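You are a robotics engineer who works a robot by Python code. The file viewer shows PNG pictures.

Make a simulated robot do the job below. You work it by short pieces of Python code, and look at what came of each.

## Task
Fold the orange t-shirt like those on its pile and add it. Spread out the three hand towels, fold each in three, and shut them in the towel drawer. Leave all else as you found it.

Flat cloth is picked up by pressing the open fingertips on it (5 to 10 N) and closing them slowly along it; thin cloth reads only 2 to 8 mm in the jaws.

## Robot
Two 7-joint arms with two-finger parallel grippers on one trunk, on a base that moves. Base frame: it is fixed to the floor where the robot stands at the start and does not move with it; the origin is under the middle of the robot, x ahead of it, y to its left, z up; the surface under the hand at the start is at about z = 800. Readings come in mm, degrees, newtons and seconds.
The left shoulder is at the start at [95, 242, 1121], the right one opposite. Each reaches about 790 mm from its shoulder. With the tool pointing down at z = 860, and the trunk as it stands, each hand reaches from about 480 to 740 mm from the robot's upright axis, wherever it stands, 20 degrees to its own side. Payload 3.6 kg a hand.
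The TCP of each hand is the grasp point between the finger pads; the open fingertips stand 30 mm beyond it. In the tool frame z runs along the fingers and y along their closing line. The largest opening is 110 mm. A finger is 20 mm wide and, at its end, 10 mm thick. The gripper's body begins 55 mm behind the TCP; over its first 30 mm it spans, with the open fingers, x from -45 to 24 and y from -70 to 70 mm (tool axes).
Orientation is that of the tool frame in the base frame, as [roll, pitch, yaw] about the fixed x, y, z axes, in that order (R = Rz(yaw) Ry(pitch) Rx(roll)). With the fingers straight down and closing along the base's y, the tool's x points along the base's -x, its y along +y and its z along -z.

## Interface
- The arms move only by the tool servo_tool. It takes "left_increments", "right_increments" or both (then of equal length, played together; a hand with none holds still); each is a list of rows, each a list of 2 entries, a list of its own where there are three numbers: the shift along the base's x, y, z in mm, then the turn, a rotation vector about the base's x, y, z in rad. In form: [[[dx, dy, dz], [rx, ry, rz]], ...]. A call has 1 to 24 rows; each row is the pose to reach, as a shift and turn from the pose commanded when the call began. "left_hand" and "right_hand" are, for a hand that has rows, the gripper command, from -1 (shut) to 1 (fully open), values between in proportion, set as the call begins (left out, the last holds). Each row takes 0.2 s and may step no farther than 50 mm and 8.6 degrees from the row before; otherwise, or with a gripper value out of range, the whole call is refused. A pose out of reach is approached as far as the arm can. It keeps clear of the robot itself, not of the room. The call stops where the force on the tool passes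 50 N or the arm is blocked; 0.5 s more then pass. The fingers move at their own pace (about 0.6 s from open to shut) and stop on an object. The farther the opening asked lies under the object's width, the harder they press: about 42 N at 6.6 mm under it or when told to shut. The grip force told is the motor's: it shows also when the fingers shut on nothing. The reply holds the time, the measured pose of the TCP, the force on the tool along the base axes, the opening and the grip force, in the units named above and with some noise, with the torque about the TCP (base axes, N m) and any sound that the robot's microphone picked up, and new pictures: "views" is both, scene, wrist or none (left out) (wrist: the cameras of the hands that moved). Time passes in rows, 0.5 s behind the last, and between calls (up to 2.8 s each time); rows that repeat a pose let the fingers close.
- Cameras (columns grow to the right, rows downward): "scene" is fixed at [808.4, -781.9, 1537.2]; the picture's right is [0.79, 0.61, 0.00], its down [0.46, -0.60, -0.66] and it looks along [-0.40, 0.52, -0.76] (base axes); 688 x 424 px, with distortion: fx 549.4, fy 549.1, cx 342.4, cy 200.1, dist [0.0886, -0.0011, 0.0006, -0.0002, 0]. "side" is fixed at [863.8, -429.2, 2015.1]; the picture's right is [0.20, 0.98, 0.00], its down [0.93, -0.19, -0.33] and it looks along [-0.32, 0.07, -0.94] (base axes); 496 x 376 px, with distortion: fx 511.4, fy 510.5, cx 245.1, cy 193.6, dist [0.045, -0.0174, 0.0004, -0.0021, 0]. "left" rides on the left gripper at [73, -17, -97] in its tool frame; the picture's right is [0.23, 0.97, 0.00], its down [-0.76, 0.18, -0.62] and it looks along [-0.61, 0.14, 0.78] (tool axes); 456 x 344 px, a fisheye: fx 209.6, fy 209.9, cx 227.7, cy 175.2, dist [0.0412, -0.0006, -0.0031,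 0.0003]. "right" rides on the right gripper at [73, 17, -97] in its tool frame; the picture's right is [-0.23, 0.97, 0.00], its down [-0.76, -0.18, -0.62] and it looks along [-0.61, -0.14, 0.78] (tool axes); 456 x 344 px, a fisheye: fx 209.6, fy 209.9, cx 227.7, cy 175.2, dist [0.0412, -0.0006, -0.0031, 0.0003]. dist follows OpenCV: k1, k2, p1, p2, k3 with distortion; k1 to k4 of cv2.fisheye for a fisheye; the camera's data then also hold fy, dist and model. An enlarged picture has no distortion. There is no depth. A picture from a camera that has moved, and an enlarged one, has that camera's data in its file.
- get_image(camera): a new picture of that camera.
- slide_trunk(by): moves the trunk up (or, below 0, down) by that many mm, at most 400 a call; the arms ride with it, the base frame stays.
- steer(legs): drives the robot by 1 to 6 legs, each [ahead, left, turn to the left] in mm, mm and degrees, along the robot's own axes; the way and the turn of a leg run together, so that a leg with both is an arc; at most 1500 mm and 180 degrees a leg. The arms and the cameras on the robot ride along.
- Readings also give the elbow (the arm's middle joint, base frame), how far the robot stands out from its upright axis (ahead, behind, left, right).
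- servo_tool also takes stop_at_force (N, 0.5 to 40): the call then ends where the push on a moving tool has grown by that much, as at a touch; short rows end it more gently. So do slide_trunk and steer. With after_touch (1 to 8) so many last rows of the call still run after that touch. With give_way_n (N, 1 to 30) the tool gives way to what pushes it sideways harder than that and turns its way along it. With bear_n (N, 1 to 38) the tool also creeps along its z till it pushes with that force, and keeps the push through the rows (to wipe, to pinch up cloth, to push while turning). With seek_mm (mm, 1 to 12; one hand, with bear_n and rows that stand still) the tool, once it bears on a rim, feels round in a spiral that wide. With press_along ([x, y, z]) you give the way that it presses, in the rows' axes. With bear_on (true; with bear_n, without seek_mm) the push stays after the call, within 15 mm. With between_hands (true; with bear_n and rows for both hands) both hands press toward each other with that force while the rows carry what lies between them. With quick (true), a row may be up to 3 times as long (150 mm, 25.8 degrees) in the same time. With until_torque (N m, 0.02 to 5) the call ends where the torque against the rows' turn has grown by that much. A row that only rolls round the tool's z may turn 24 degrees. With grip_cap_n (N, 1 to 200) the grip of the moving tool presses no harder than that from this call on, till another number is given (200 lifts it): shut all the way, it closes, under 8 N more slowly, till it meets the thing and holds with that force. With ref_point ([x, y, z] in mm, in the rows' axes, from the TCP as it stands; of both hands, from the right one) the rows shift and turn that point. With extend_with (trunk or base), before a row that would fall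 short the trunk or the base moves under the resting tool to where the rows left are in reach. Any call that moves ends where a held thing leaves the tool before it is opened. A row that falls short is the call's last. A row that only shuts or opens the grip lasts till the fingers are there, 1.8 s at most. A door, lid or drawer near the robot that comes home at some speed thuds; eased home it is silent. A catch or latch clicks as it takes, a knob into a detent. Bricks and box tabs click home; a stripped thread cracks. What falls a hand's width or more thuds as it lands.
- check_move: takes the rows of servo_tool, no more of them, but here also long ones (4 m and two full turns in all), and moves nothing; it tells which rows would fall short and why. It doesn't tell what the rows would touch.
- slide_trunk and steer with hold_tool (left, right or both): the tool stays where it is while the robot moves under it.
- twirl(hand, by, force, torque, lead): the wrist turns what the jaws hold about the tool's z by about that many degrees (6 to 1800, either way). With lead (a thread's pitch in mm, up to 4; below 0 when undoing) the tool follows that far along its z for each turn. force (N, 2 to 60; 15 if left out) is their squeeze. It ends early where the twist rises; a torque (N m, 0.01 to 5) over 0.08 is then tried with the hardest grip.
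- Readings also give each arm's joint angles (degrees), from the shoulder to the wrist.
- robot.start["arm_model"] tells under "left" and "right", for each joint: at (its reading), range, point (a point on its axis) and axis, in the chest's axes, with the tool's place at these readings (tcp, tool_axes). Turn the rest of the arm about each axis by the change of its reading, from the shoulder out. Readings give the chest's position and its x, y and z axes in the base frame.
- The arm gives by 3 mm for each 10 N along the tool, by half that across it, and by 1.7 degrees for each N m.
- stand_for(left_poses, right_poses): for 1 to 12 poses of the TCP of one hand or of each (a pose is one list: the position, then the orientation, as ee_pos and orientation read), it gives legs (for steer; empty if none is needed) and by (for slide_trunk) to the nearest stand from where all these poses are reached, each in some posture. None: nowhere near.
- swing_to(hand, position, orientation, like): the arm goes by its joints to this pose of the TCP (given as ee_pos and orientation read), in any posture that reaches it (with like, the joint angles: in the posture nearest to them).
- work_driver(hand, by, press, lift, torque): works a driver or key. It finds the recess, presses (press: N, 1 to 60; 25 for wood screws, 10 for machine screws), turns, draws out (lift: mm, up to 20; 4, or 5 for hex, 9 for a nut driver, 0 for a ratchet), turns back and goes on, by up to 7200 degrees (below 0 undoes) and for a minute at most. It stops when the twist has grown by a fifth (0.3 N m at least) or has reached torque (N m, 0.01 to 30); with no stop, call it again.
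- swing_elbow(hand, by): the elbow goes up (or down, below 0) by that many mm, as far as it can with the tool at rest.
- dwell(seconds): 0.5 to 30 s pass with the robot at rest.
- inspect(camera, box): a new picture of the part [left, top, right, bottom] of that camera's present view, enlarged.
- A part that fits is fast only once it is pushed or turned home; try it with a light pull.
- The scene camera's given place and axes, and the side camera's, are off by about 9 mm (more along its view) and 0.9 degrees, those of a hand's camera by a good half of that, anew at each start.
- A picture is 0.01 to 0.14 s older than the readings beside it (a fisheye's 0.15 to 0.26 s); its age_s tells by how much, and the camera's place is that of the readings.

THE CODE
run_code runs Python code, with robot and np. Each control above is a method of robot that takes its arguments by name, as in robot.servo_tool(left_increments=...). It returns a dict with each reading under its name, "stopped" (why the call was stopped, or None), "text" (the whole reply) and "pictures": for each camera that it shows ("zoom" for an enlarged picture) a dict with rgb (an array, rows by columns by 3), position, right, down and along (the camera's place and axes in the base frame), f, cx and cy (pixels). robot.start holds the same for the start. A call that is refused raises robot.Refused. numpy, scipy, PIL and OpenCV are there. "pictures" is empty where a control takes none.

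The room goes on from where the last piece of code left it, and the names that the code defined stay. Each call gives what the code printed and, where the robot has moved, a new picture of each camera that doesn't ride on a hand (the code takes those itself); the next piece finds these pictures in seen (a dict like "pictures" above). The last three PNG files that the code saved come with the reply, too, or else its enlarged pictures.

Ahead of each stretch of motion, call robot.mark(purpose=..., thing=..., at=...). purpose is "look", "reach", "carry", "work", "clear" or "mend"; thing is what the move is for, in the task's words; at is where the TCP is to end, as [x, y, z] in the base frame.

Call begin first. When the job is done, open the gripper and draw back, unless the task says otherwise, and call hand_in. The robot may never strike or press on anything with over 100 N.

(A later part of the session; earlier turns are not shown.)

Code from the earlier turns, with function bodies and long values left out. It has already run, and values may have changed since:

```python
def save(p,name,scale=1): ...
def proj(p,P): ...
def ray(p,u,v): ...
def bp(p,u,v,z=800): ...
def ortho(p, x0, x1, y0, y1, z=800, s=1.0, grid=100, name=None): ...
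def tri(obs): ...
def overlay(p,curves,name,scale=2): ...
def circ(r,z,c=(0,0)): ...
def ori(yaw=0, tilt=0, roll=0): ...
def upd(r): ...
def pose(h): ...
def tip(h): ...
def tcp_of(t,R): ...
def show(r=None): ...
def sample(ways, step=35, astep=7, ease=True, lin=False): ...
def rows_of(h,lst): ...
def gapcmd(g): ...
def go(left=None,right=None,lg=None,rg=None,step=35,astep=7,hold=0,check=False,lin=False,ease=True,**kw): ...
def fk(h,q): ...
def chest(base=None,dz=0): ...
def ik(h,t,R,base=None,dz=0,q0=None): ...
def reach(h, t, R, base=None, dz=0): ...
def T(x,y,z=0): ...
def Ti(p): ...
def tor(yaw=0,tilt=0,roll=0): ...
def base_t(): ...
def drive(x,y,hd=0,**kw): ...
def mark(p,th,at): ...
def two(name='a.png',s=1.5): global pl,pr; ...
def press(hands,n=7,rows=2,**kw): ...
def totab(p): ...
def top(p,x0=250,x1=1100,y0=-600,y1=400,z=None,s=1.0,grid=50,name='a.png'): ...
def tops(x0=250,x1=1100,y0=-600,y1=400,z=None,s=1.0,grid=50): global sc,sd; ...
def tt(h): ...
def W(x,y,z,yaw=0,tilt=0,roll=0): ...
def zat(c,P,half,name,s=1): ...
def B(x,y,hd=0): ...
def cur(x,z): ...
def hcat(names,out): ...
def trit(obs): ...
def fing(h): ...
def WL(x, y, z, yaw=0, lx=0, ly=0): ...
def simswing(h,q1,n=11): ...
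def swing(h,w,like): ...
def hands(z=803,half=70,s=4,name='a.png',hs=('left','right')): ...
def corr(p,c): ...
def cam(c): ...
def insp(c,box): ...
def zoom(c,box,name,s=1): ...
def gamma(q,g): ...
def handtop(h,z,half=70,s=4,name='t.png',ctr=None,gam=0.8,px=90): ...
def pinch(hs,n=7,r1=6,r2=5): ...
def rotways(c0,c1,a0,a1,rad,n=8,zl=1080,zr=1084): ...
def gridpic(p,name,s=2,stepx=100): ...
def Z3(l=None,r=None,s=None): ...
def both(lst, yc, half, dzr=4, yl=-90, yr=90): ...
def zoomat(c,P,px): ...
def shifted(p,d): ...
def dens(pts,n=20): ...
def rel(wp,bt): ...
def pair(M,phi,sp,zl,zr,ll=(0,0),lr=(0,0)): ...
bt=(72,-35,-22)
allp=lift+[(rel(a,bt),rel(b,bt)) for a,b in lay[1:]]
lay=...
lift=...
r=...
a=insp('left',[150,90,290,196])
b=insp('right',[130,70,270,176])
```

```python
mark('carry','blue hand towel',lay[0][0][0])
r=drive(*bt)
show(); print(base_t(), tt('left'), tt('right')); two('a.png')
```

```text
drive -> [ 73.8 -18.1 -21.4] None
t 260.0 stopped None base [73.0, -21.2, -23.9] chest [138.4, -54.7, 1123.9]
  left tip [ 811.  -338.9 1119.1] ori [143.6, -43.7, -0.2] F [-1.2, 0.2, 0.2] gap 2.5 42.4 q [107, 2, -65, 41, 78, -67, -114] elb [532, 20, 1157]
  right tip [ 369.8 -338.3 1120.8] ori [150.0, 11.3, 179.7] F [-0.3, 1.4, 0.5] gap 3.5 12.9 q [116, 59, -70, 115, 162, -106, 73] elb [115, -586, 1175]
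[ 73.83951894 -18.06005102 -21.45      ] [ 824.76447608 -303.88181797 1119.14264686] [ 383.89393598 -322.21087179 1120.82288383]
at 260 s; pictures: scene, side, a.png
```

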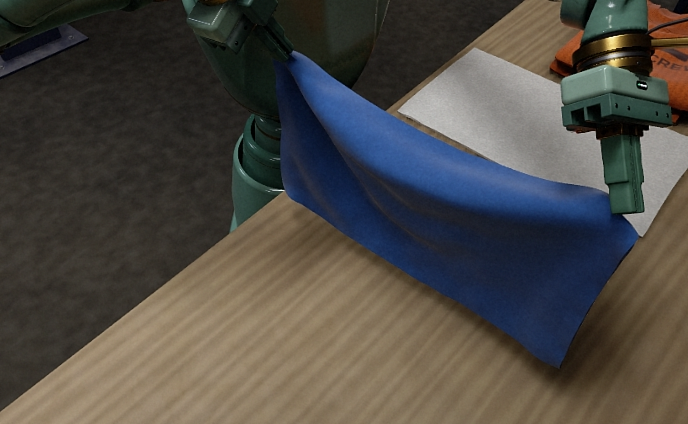

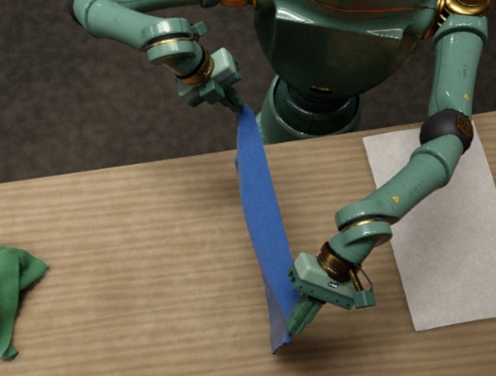

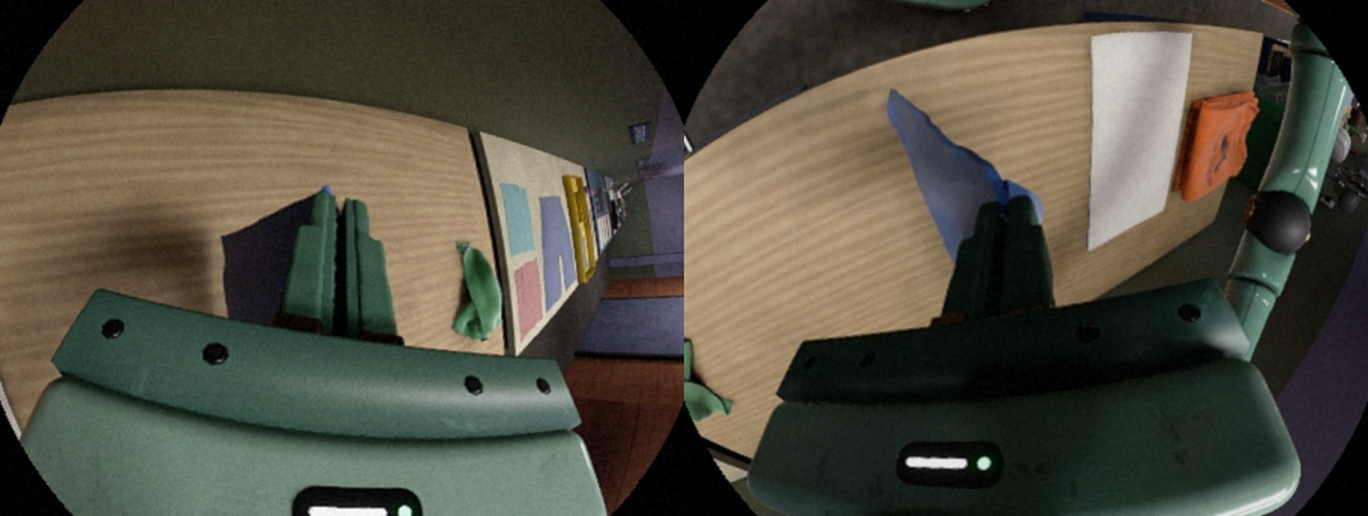

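```python
ps=cam('side'); pc=cam('scene')
print(trit([(pc,558,366),(ps,273,353)]), trit([(pc,287,195),(ps,235,161)]), trit([(pc,636,237),(ps,291,338)]))
lay=[pair((605,-290),2,442,1065,1069,(43,-27),(8,30)),
     pair((605,-245),1,443,1020,1024,(40,-15),(5,30)),
     pair((605,-170),0,445,945,949,(35,0),(0,30)),
     pair((605,-100),0,446,870,874,(27,10),(0,28)),
     pair((605,-55),0,446,818,822,(21,14),(0,25))]
r=go(left=[a for a,b in lay],right=[b for a,b in lay],check=True,step=28)
```

```text
(array([ 853.6, -325.7,  846.3]), [0.2, 0.2]) (array([ 389.8, -341.1,  854.4]), [6.2, 6.2]) (array([ 843.7, -305.2, 1097. ]), [3.6, 3.6])
16 rows: every row is in reach
at 262 s; pictures: scene, side
```

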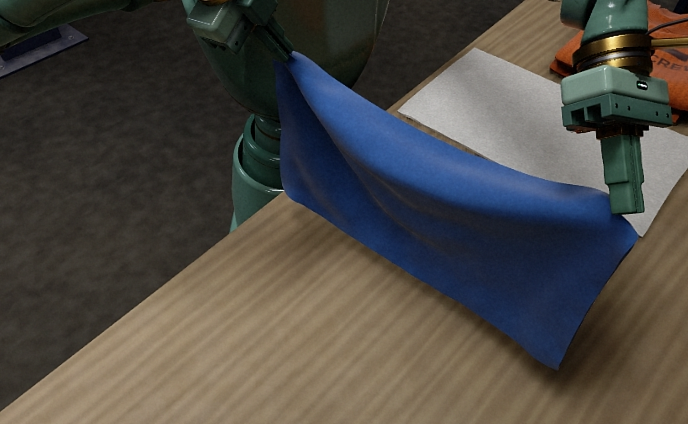

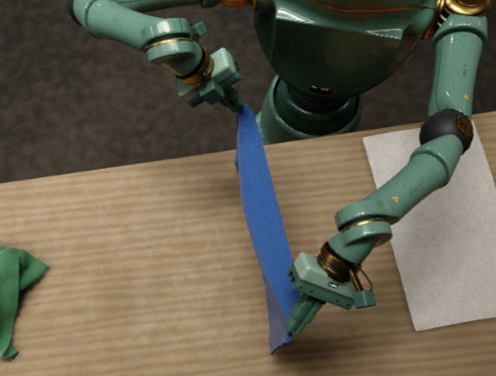

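```python
mark('work','blue hand towel, spread out',lay[-1][0][0])
r=go(left=[a for a,b in lay],right=[b for a,b in lay],step=28)
show(); tops(300,950,-420,80,802,1.2)
```

```text
t 265.9 stopped None base [73.0, -21.5, -23.9] chest [138.4, -54.2, 1124.4]
  left tip [824.  -89.8 818.6] ori [-166.0, -21.3, -2.6] F [-0.3, -0.1, 0.1] gap 2.3 41.9 q [88, 12, -78, 41, 80, -100, -94] elb [546, 69, 1050]
  right tip [379.  -70.5 822.2] ori [155.1, 0.0, 177.5] F [-0.4, 1.5, 1.2] gap 3.5 13.3 q [87, 14, -96, 120, 96, -76, 106] elb [311, -445, 1035]
at 266 s; pictures: scene, side, b.png, c.png
```

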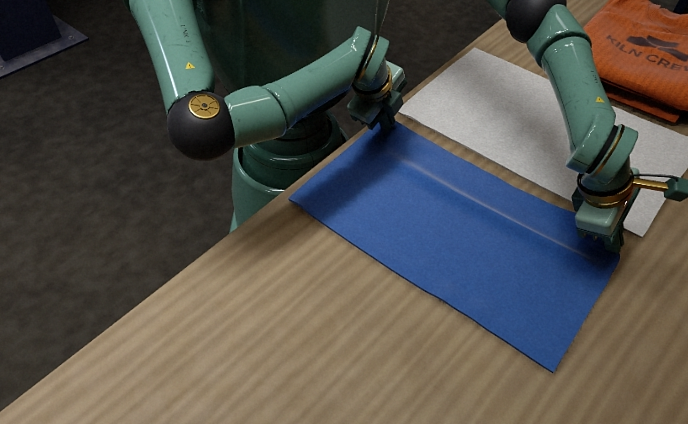

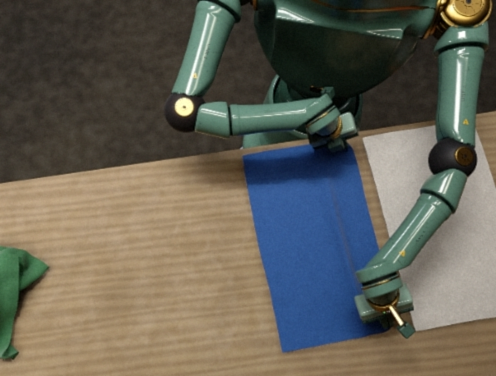

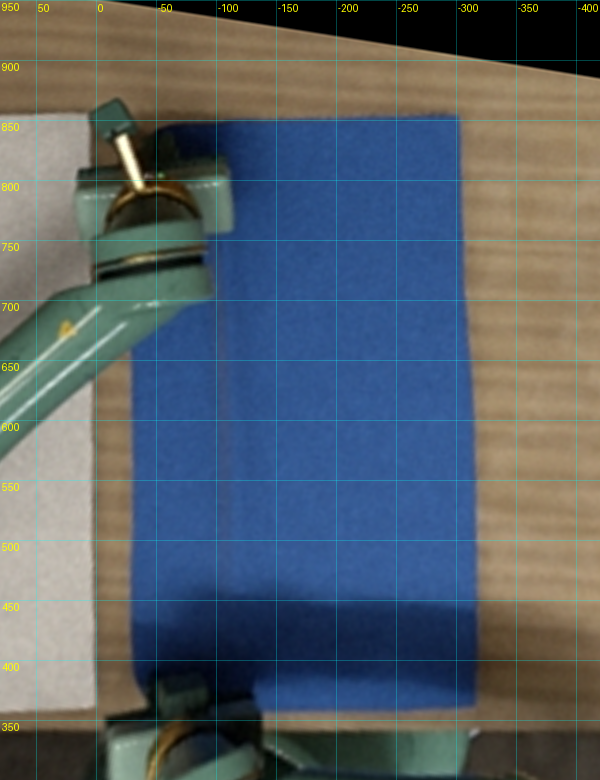

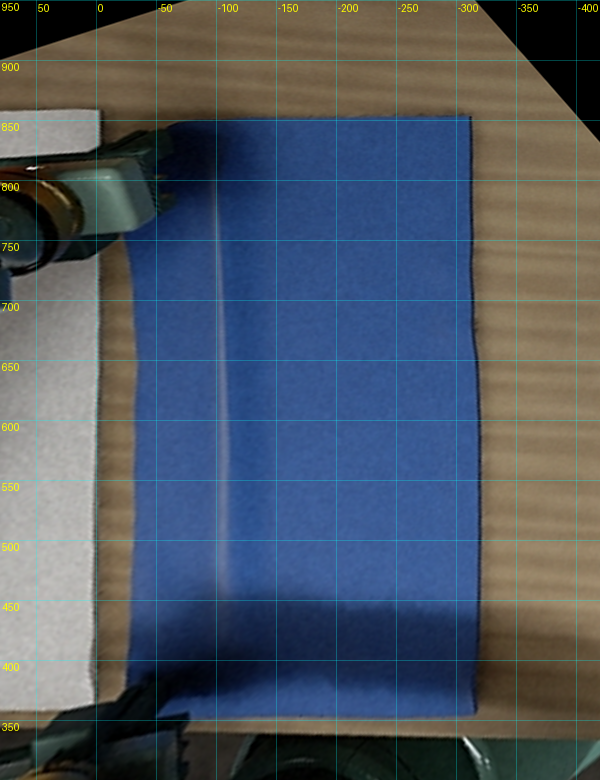

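```python
def rob(x,y,z,yaw,lx=0,ly=0):
    "robot-relative waypoint"
    return rel(WL(x,y,z,yaw,lx,ly),(0,0,0))
L=[WL(828,-55,820,-180,21,14),WL(822,-55,855,-178,21,10),rob(610,200,970,-110,15,0),rob(520,90,1000,-60,8,0)]
R=[WL(382,-55,824,0,0,25),WL(384,-60,860,0,0,22),rob(430,-50,970,35,5,10),rob(500,-170,1000,45,8,0)]
r=go(left=L,right=R,check=True,step=40)
if 'every row' in r['text']:
    mark('clear','blue hand towel',L[-1][0])
    go(left=L[:1],right=R[:1],lg=36,rg=36,hold=2)
    r=go(left=L[1:],right=R[1:],step=40)
    show(); tops(300,950,-420,80,802,1.2)
```

```text
17 rows: every row is in reach
t 270.6 stopped None base [73.0, -21.4, -23.9] chest [138.4, -54.4, 1123.9]
  left tip [ 584.9 -149.9 1000.3] ori [173.5, 4.0, 96.2] F [-0.5, 0.3, -0.2] gap 36.3 0.0 q [117, 27, -91, 99, 133, -111, 48] elb [559, 151, 1192]
  right tip [ 461.5 -379.9  999. ] ori [-174.4, 5.5, -158.3] F [-1.2, -1.0, -0.1] gap 35.4 0.0 q [115, 41, -88, 109, 134, -115, 61] elb [212, -549, 1177]
at 271 s; pictures: scene, side, b.png, c.png
```

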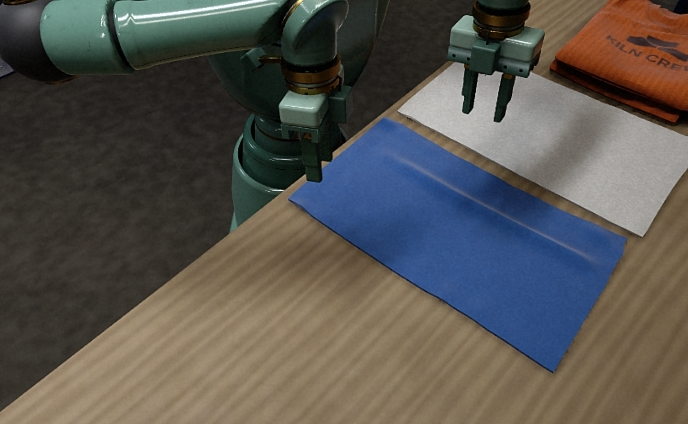

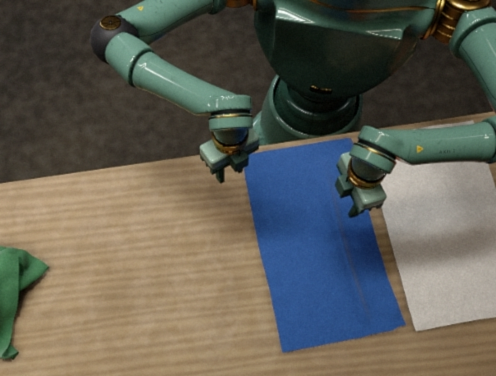

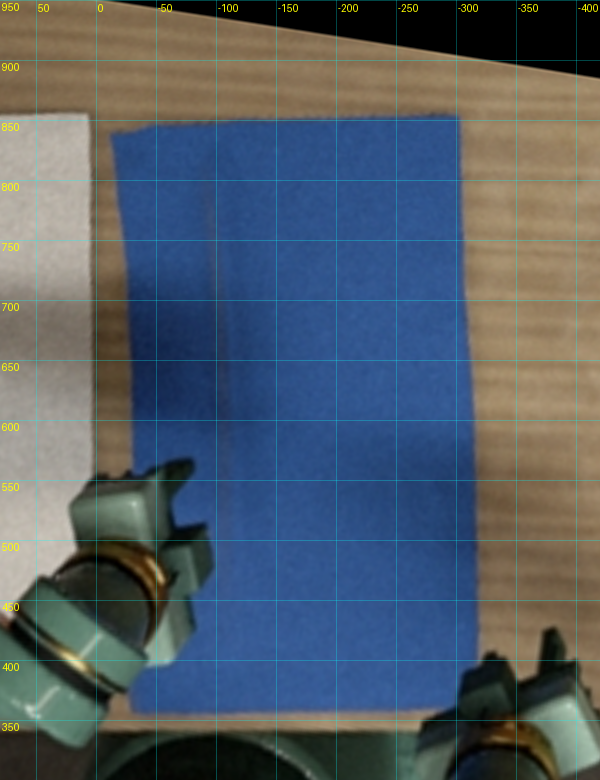

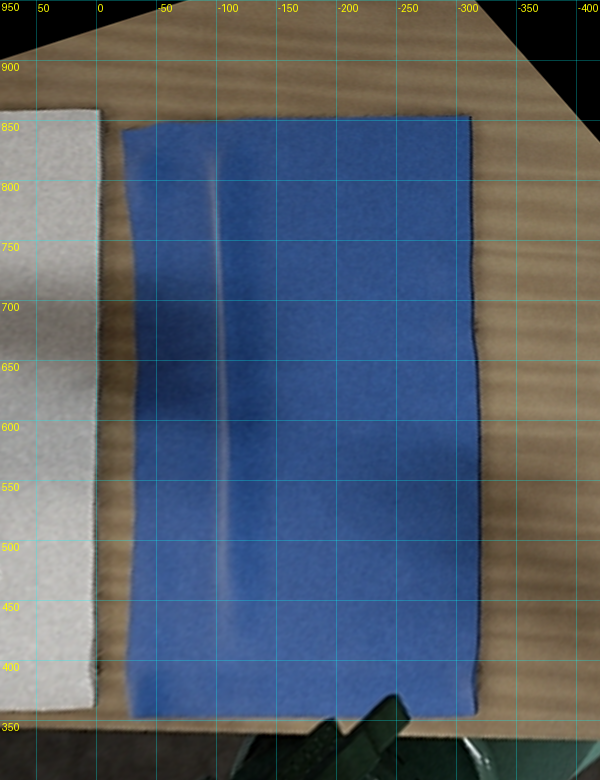

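```python
zb=zoom('scene',[280,110,640,380],'c.png',1.5)
mark('reach','green hand towel',T(580,-770,1000))
r=drive(50,-840,0)
show(); two('a.png')
```

```text
drive -> [  58.2 -842.9    2. ] None
t 275.2 stopped None base [22.1, -844.6, -0.5] chest [96.8, -846.1, 1123.7]
  left tip [ 544.8 -755.9  999.8] ori [173.5, 4.0, 119.5] F [-0.2, 0.0, 0.0] gap 36.3 0.0 q [116, 27, -91, 99, 133, -111, 48] elb [401, -490, 1192]
  right tip [  523.  -1016.1   999.4] ori [-174.4, 5.5, -134.9] F [-0.9, -0.8, -0.2] gap 35.4 0.0 q [115, 40, -88, 109, 134, -115, 61] elb [362, -1271, 1177]
at 275 s; pictures: scene, side, c.png, a.png
```

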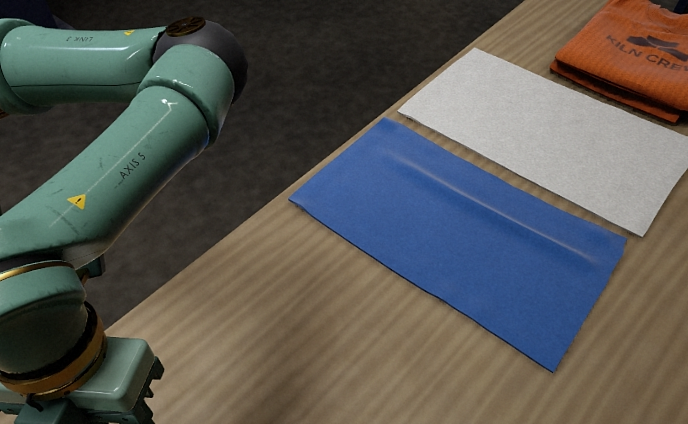

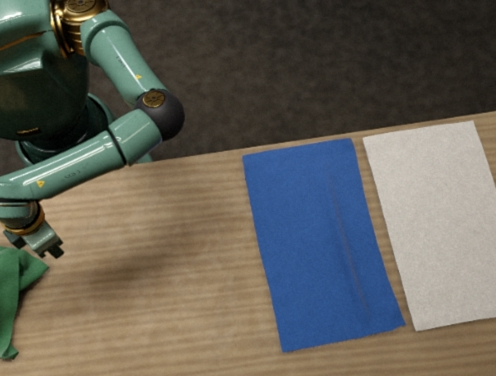

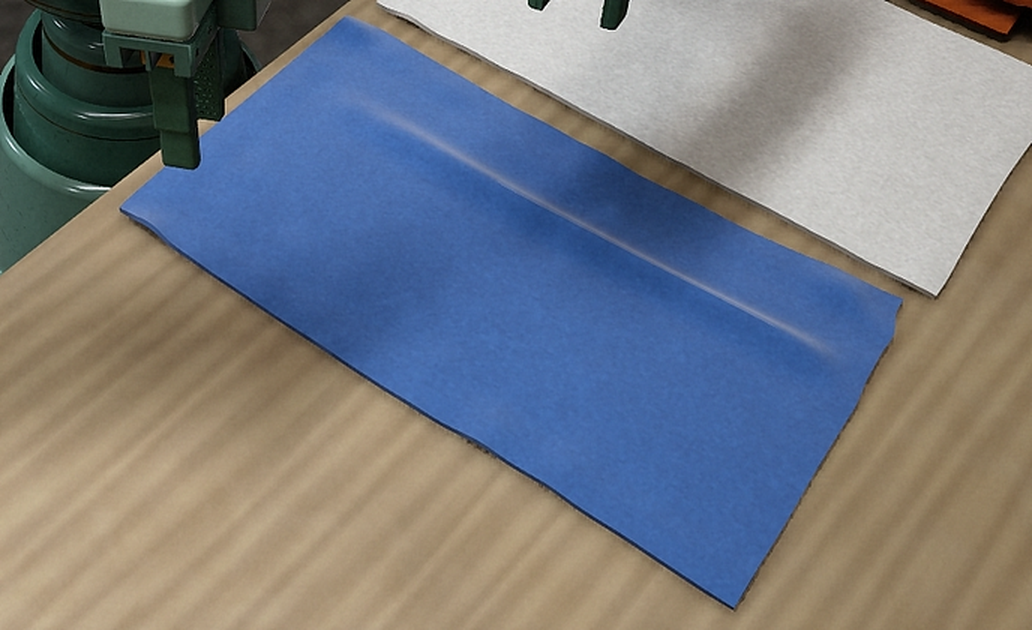

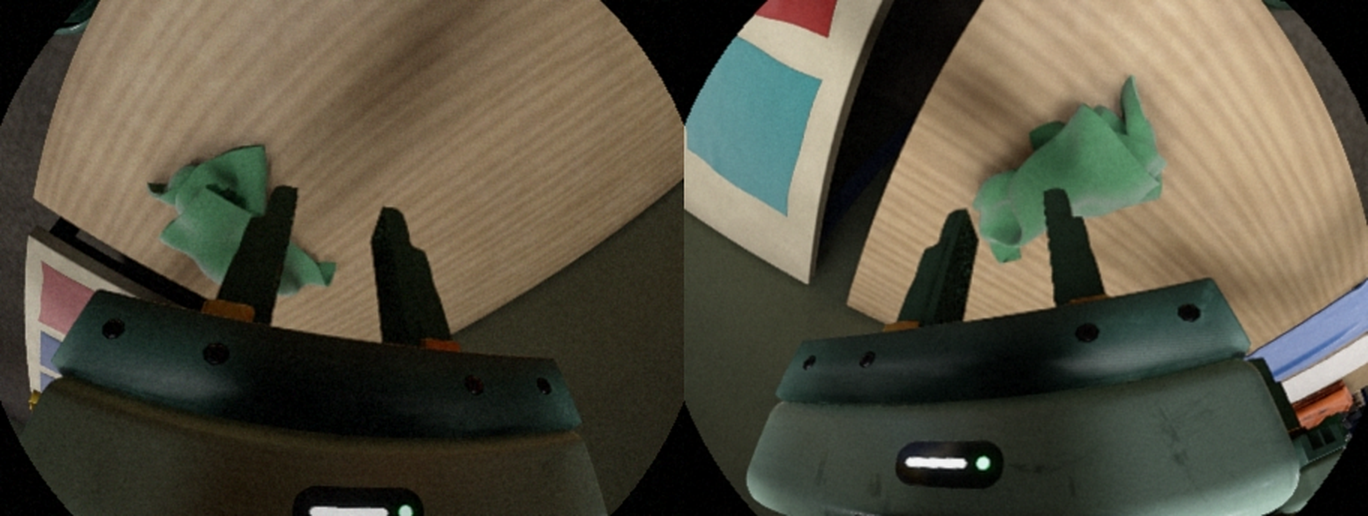

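```python
zl=zoom('left',[85,85,235,205],'a.png',2); zr=zoom('right',[185,40,335,185],'b.png',2); zs=zoom('side',[0,225,110,376],'c.png',2)
```

```text
at 275 s; pictures: a.png, b.png, c.png
```

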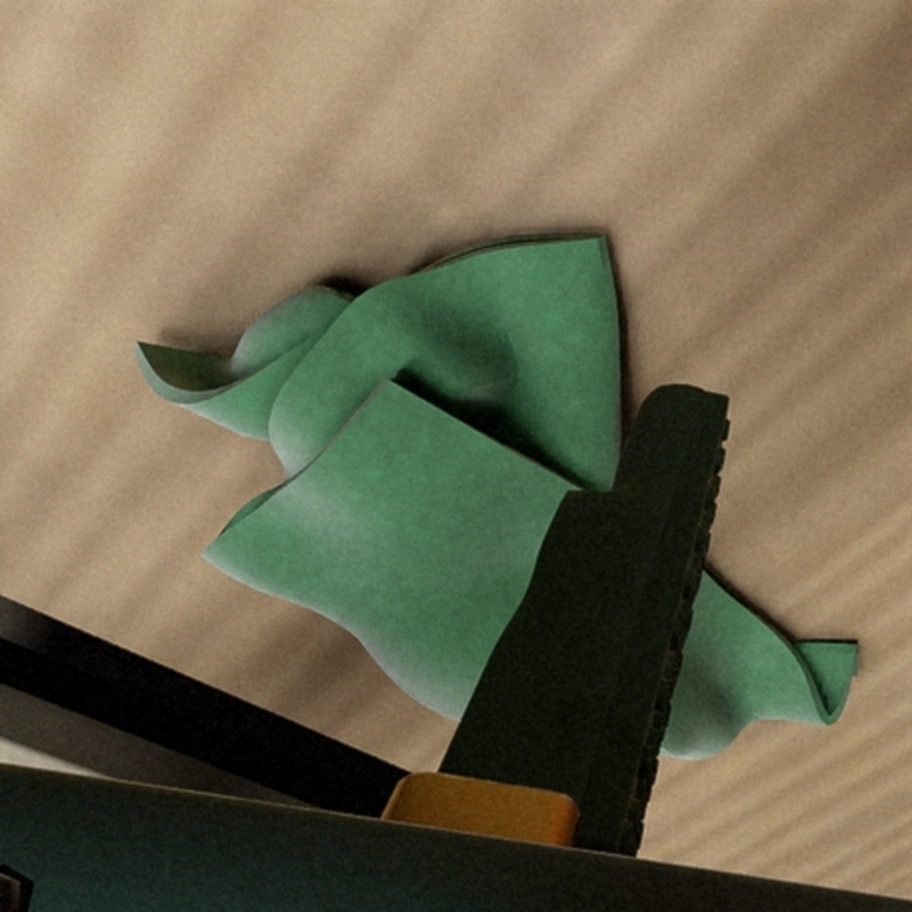

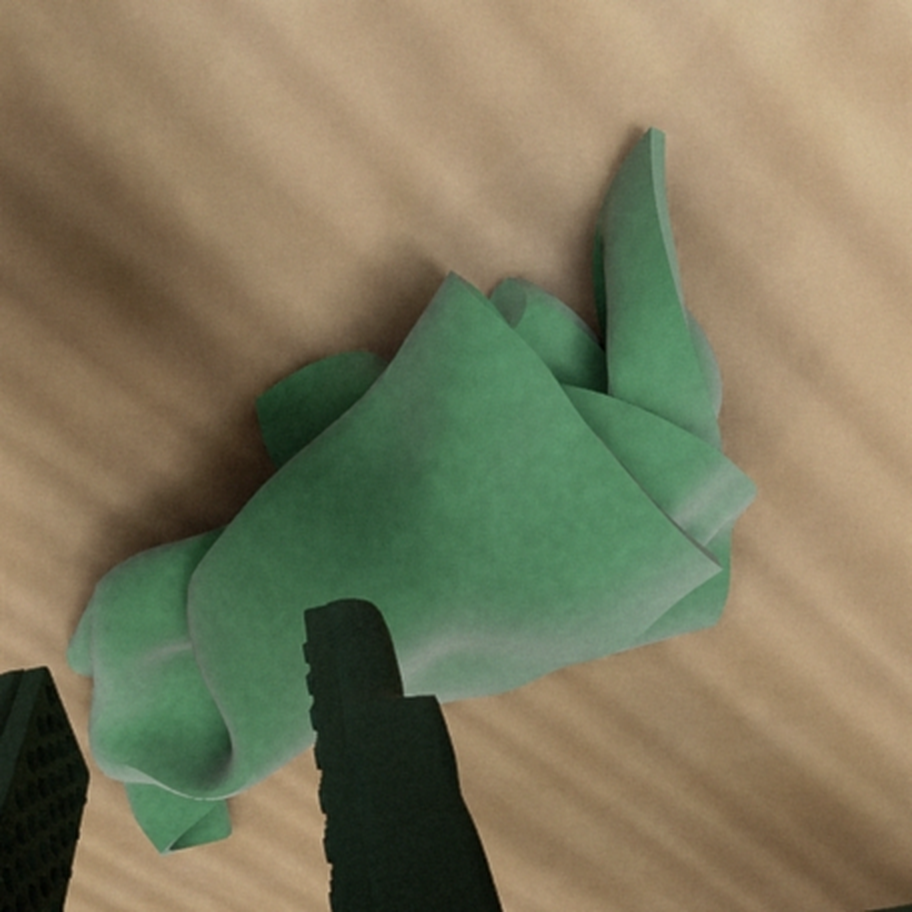

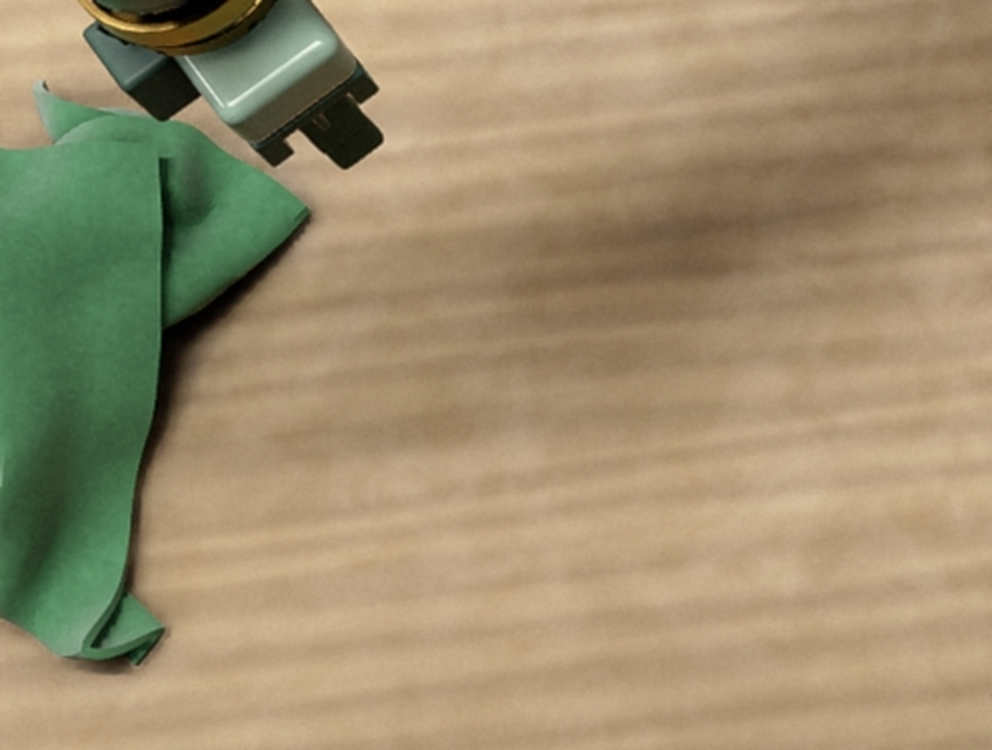

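```python
print('g1',np.round(Ti(bp(zl,603/2,237/2,803)),1), np.round(Ti(bp(zs,310/2,212/2,803)),1), trit([(zl,603/2,237/2),(zr,722/2,622/2)]))
print('g2',trit([(zl,388/2,380/2),(zr,720/2,568/2)]))
print('g3',trit([(zl,135/2,342/2),(zr,657/2,129/2)]))
print('g4',trit([(zl,857/2,642/2),(zr,230/2,835/2)]))
cr=dens([(657,129),(662,200),(675,280),(690,335),(705,390),(718,430)])
for uv in [(142,362),(160,388),(190,398),(230,388),(270,362),(310,335)]:
    rs=[trit([(zr,u/2,v/2),(zl,uv[0]/2,uv[1]/2)]) for u,v in cr]
    i=int(np.argmin([r[1][0] for r in rs])); print(uv,cr[i].round(),rs[i])
cr=dens([(650,129),(625,170),(605,215),(595,250)])
for uv in [(170,347),(200,350),(230,355)]:
    rs=[trit([(zr,u/2,v/2),(zl,uv[0]/2,uv[1]/2)]) for u,v in cr]
    i=int(np.argmin([r[1][0] for r in rs])); print('low',uv,cr[i].round(),rs[i])
top(zl,440,660,-1000,-780,803,4,20,'a.png'); top(zr,440,660,-1040,-820,825,4,20,'b.png')
```

```text
g1 [ 565.9 -806.2  803. ] [ 575.9 -812.2  803. ] (array([ 565.9, -805.4,  805. ]), [0.4, 0.4])
g2 (array([ 540.2, -856.2,  855.6]), [2.1, 2.1])
g3 (array([ 483.8, -930.8,  801.7]), [1.6, 1.6])
g4 (array([ 751. , -879.9,  799.2]), [4.8, 4.8])
(142, 362) [658. 140.] (array([ 486.7, -931. ,  808. ]), [0.0, 0.0])
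(160, 388) [663. 204.] (array([ 494.8, -924.5,  822.5]), [0.0, 0.0])
(190, 398) [674. 272.] (array([ 502.5, -914.4,  832. ]), [0.0, 0.0])
(230, 388) [689. 332.] (array([ 509.3, -901.6,  834.8]), [0.1, 0.1])
(270, 362) [698. 365.] (array([ 513.8, -890.5,  828.9]), [0.1, 0.1])
(310, 335) [707. 396.] (array([ 518.4, -879.2,  822.8]), [0.0, 0.0])
low (170, 347) [641. 143.] (array([ 489.8, -929.9,  795.9]), [0.1, 0.1])
low (200, 350) [624. 172.] (array([ 496.7, -927.5,  792.5]), [0.0, 0.0])
low (230, 355) [610. 204.] (array([ 504. , -924.5,  790.6]), [0.1, 0.1])
at 275 s; pictures: a.png, b.png
```

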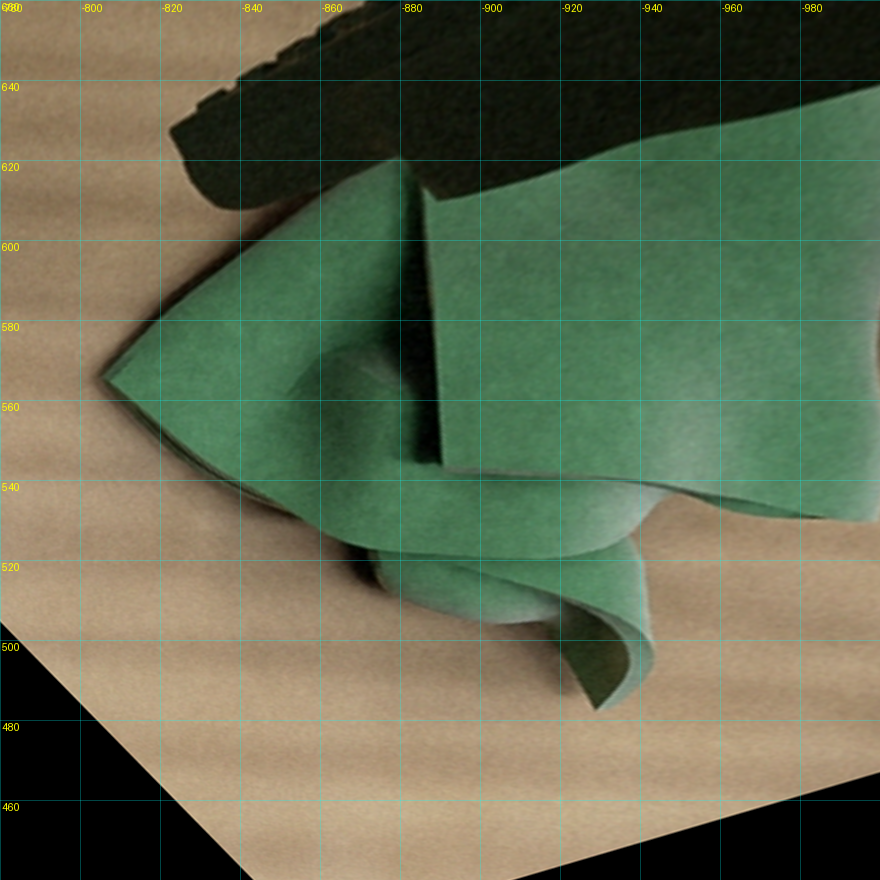

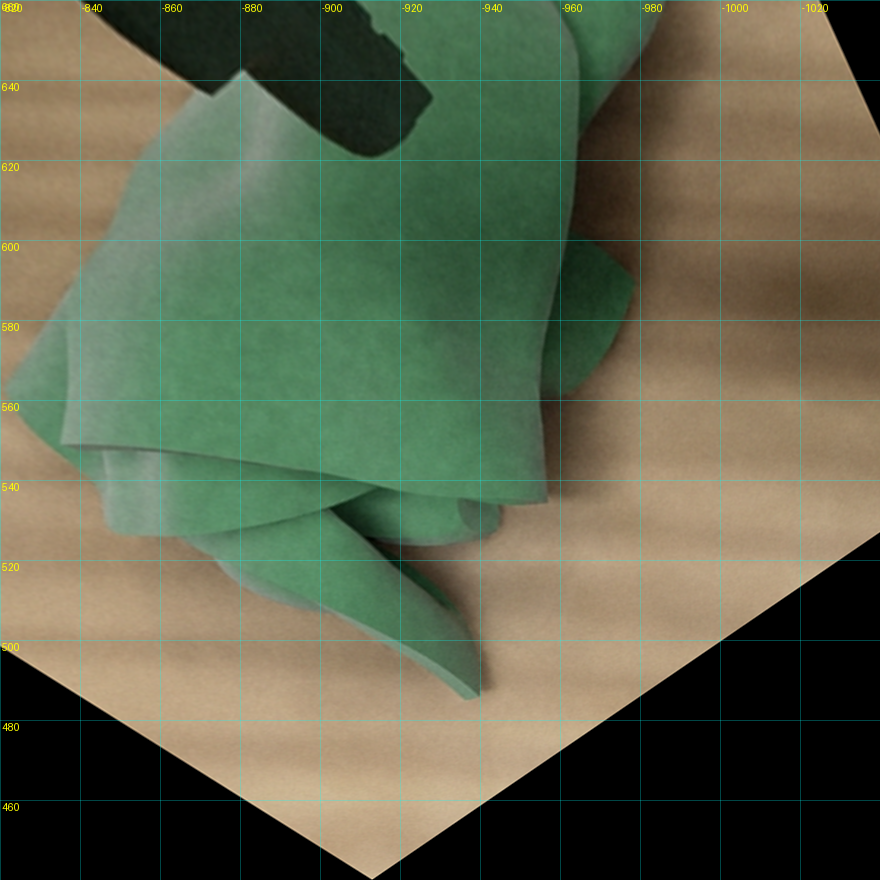

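```python
A=np.array([np.cos(np.radians(-127)),np.sin(np.radians(-127))]); n_=np.array([np.cos(np.radians(-37)),np.sin(np.radians(-37))])
g=np.array([566,-806])+22*A+17*n_; print(g)
mark('reach','green hand towel, corner',T(g[0],g[1]+14,828))
r=go(left=[WL(568,-790,910,-105,3),WL(g[0],g[1]+14,828,-127,0)],lg=36)
show(); hands(803,hs=('left',)); two('b.png')
```

```text
[ 566.33687316 -833.80083661]
t 277.9 stopped None base [22.1, -844.3, -0.5] chest [96.7, -845.6, 1123.7]
  left tip [ 530.6 -842.9  828.7] ori [-179.8, 0.1, 50.7] F [-0.3, 0.1, -0.2] gap 36.3 0.1 q [87, 11, -83, 85, 113, -113, -19] elb [421, -575, 1044]
  right tip [  523.  -1015.5   999.7] ori [-174.4, 5.5, -134.9] F [-0.6, -0.6, -0.1] gap 35.4 0.0 q [115, 40, -88, 109, 134, -115, 61] elb [362, -1270, 1177]
at 278 s; pictures: scene, side, a.png, b.png
```

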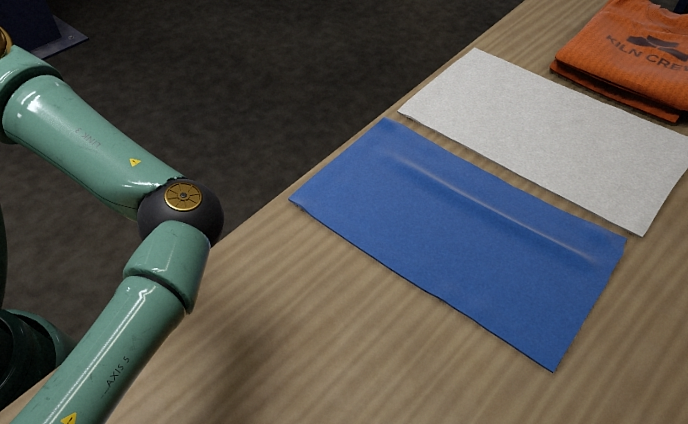

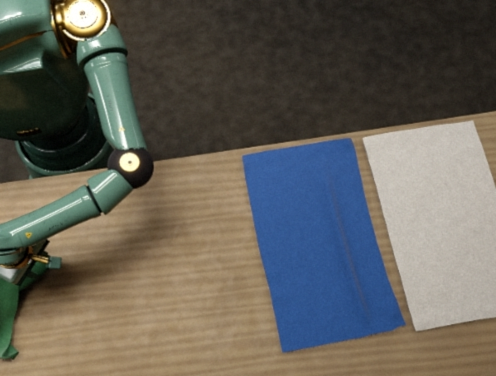

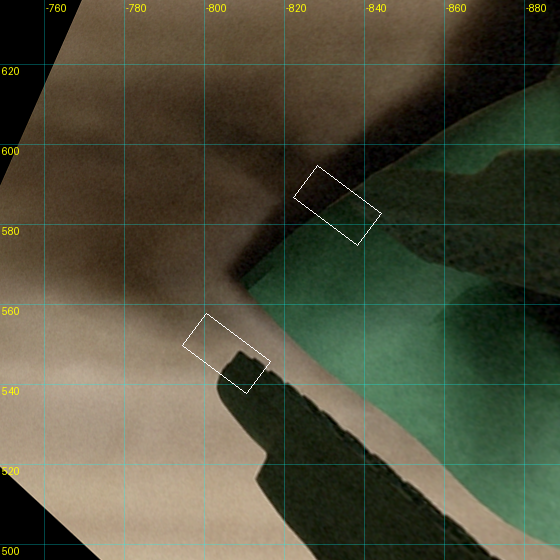

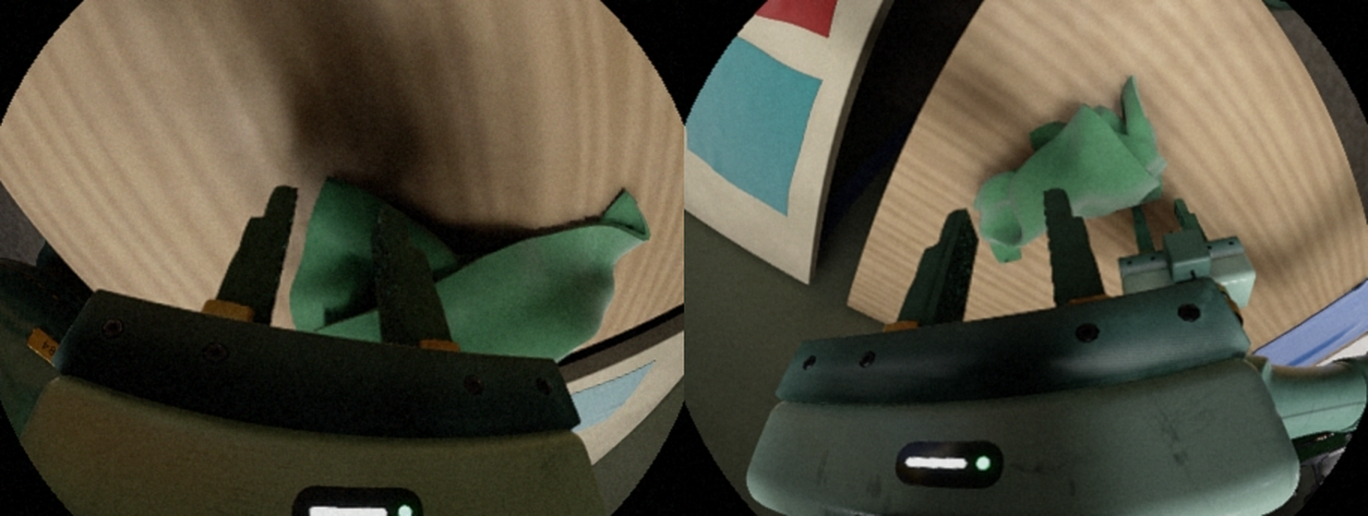

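```python
mark('reach','green hand towel, corner',T(565.5,-836,799))
r=go(left=[WL(565.5,-833,820,-127,0),WL(565.5,-836,809,-127,0)])
r=pinch(['left'])
show(); two('a.png'); a=insp('left',[150,80,310,200]); save(gamma(a,0.6),'b.png',1.5)
```

```text
pressed [('left', array([ 565.6, -836.1,  802. ]), [-0.7, -0.5, 6.0])]
gap [('left', 3.2, 41.8)]
t 281.8 stopped None base [22.1, -844.3, -0.5] chest [96.4, -845.7, 1123.8]
  left tip [ 529.6 -859.8  801.5] ori [179.8, 0.1, 50.8] F [1.9, -0.2, 7.0] gap 3.2 41.8 q [84, 8, -84, 81, 108, -110, -21] elb [417, -592, 1026]
  right tip [  522.8 -1015.5   999.6] ori [-174.4, 5.5, -134.9] F [-0.8, -0.9, 0.0] gap 35.4 0.2 q [115, 40, -88, 109, 134, -115, 61] elb [362, -1270, 1177]
at 282 s; pictures: scene, side, a.png, b.png
```

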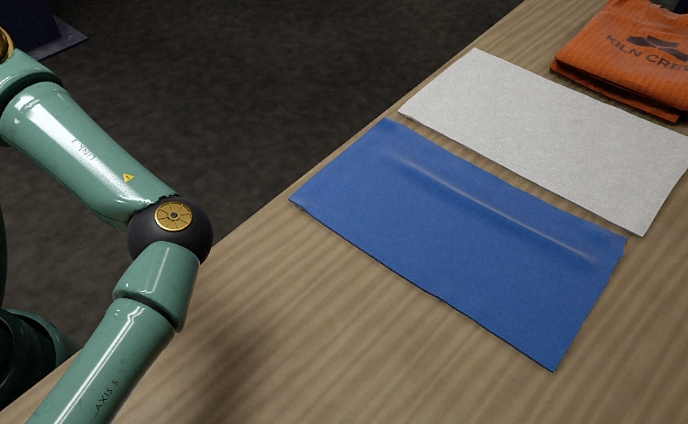

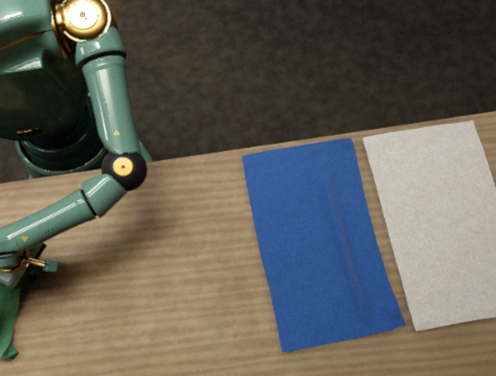

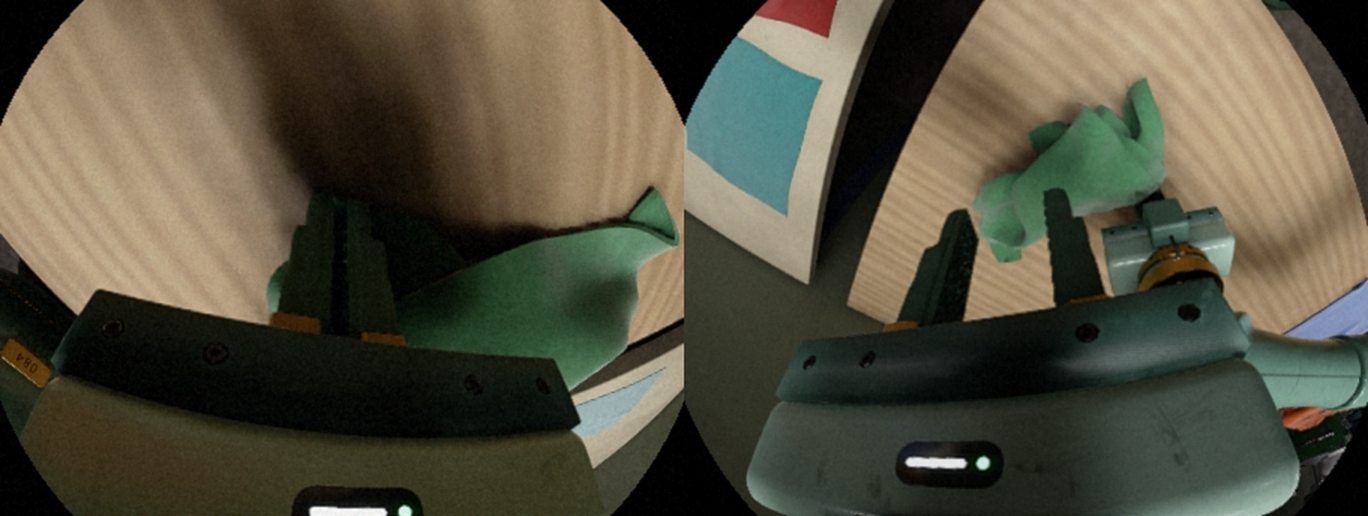

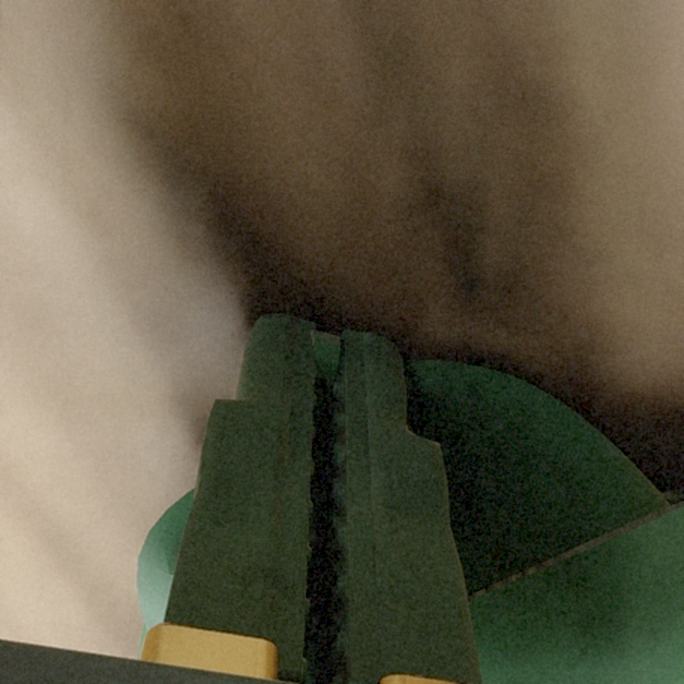

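```python
mark('work','green hand towel, draw out of its heap',T(610,-590,1010))
r=go(left=[WL(567,-815,840,-127,0),WL(585,-720,930,-125,5),WL(610,-590,1010,-120,12)],grip_cap_n=200,step=30)
show(); two('a.png'); zs=zoom('side',[0,200,206,356],'b.png',2)
```

```text
t 284.9 stopped None base [22.1, -844.3, -0.5] chest [96.8, -845.6, 1123.8]
  left tip [ 583.9 -614.3 1007.2] ori [169.7, -6.3, 57.6] F [-0.3, -0.7, -0.6] gap 3.0 42.4 q [105, 46, -75, 100, 128, -123, -27] elb [357, -403, 1139]
  right tip [  523.1 -1015.5   999.6] ori [-174.4, 5.5, -134.9] F [-0.6, -0.8, 0.5] gap 35.4 0.1 q [115, 40, -88, 109, 134, -115, 61] elb [362, -1270, 1177]
at 285 s; pictures: scene, side, a.png, b.png
```

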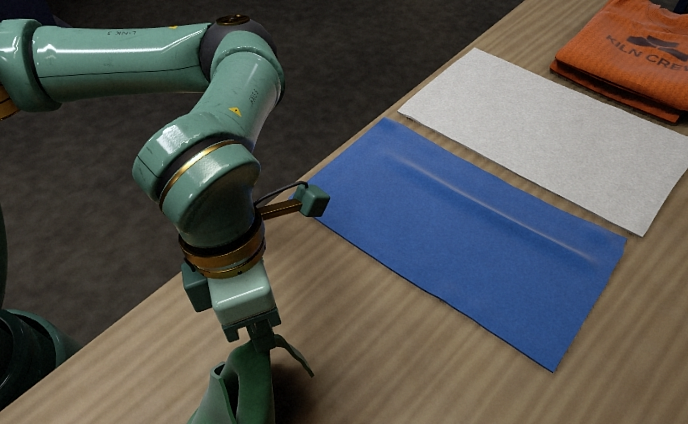

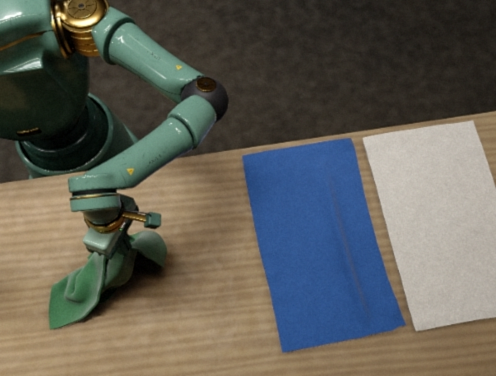

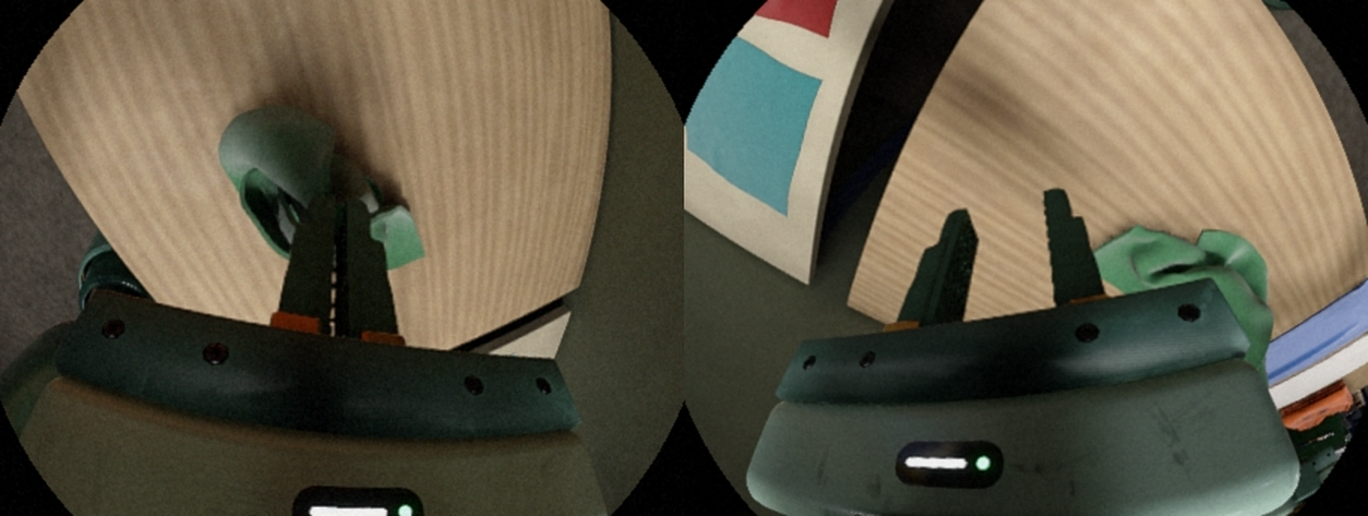

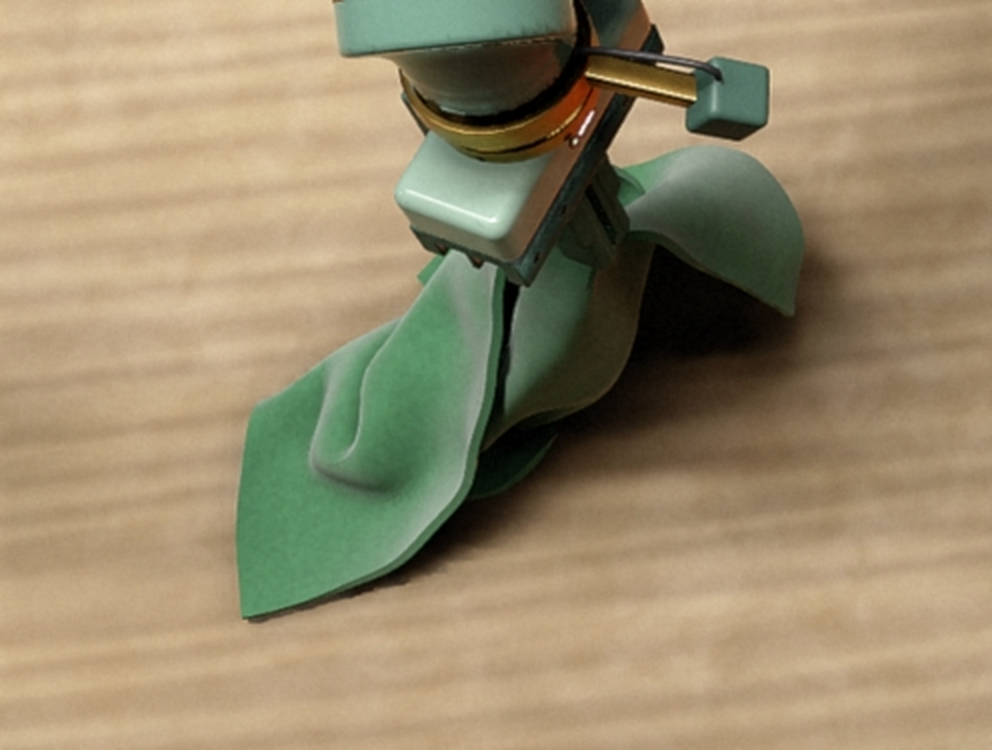

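```python
a=insp('scene',[170,300,340,424]); save(gamma(a,0.6),'a.png',1.5); zc=a
b=insp('left',[130,55,300,200]); save(gamma(b,0.55),'b.png',2); zl=b
c=insp('right',[260,130,410,260]); save(gamma(c,0.7),'c.png',2); zr=c
```

```text
at 289 s; pictures: a.png, b.png, c.png
```

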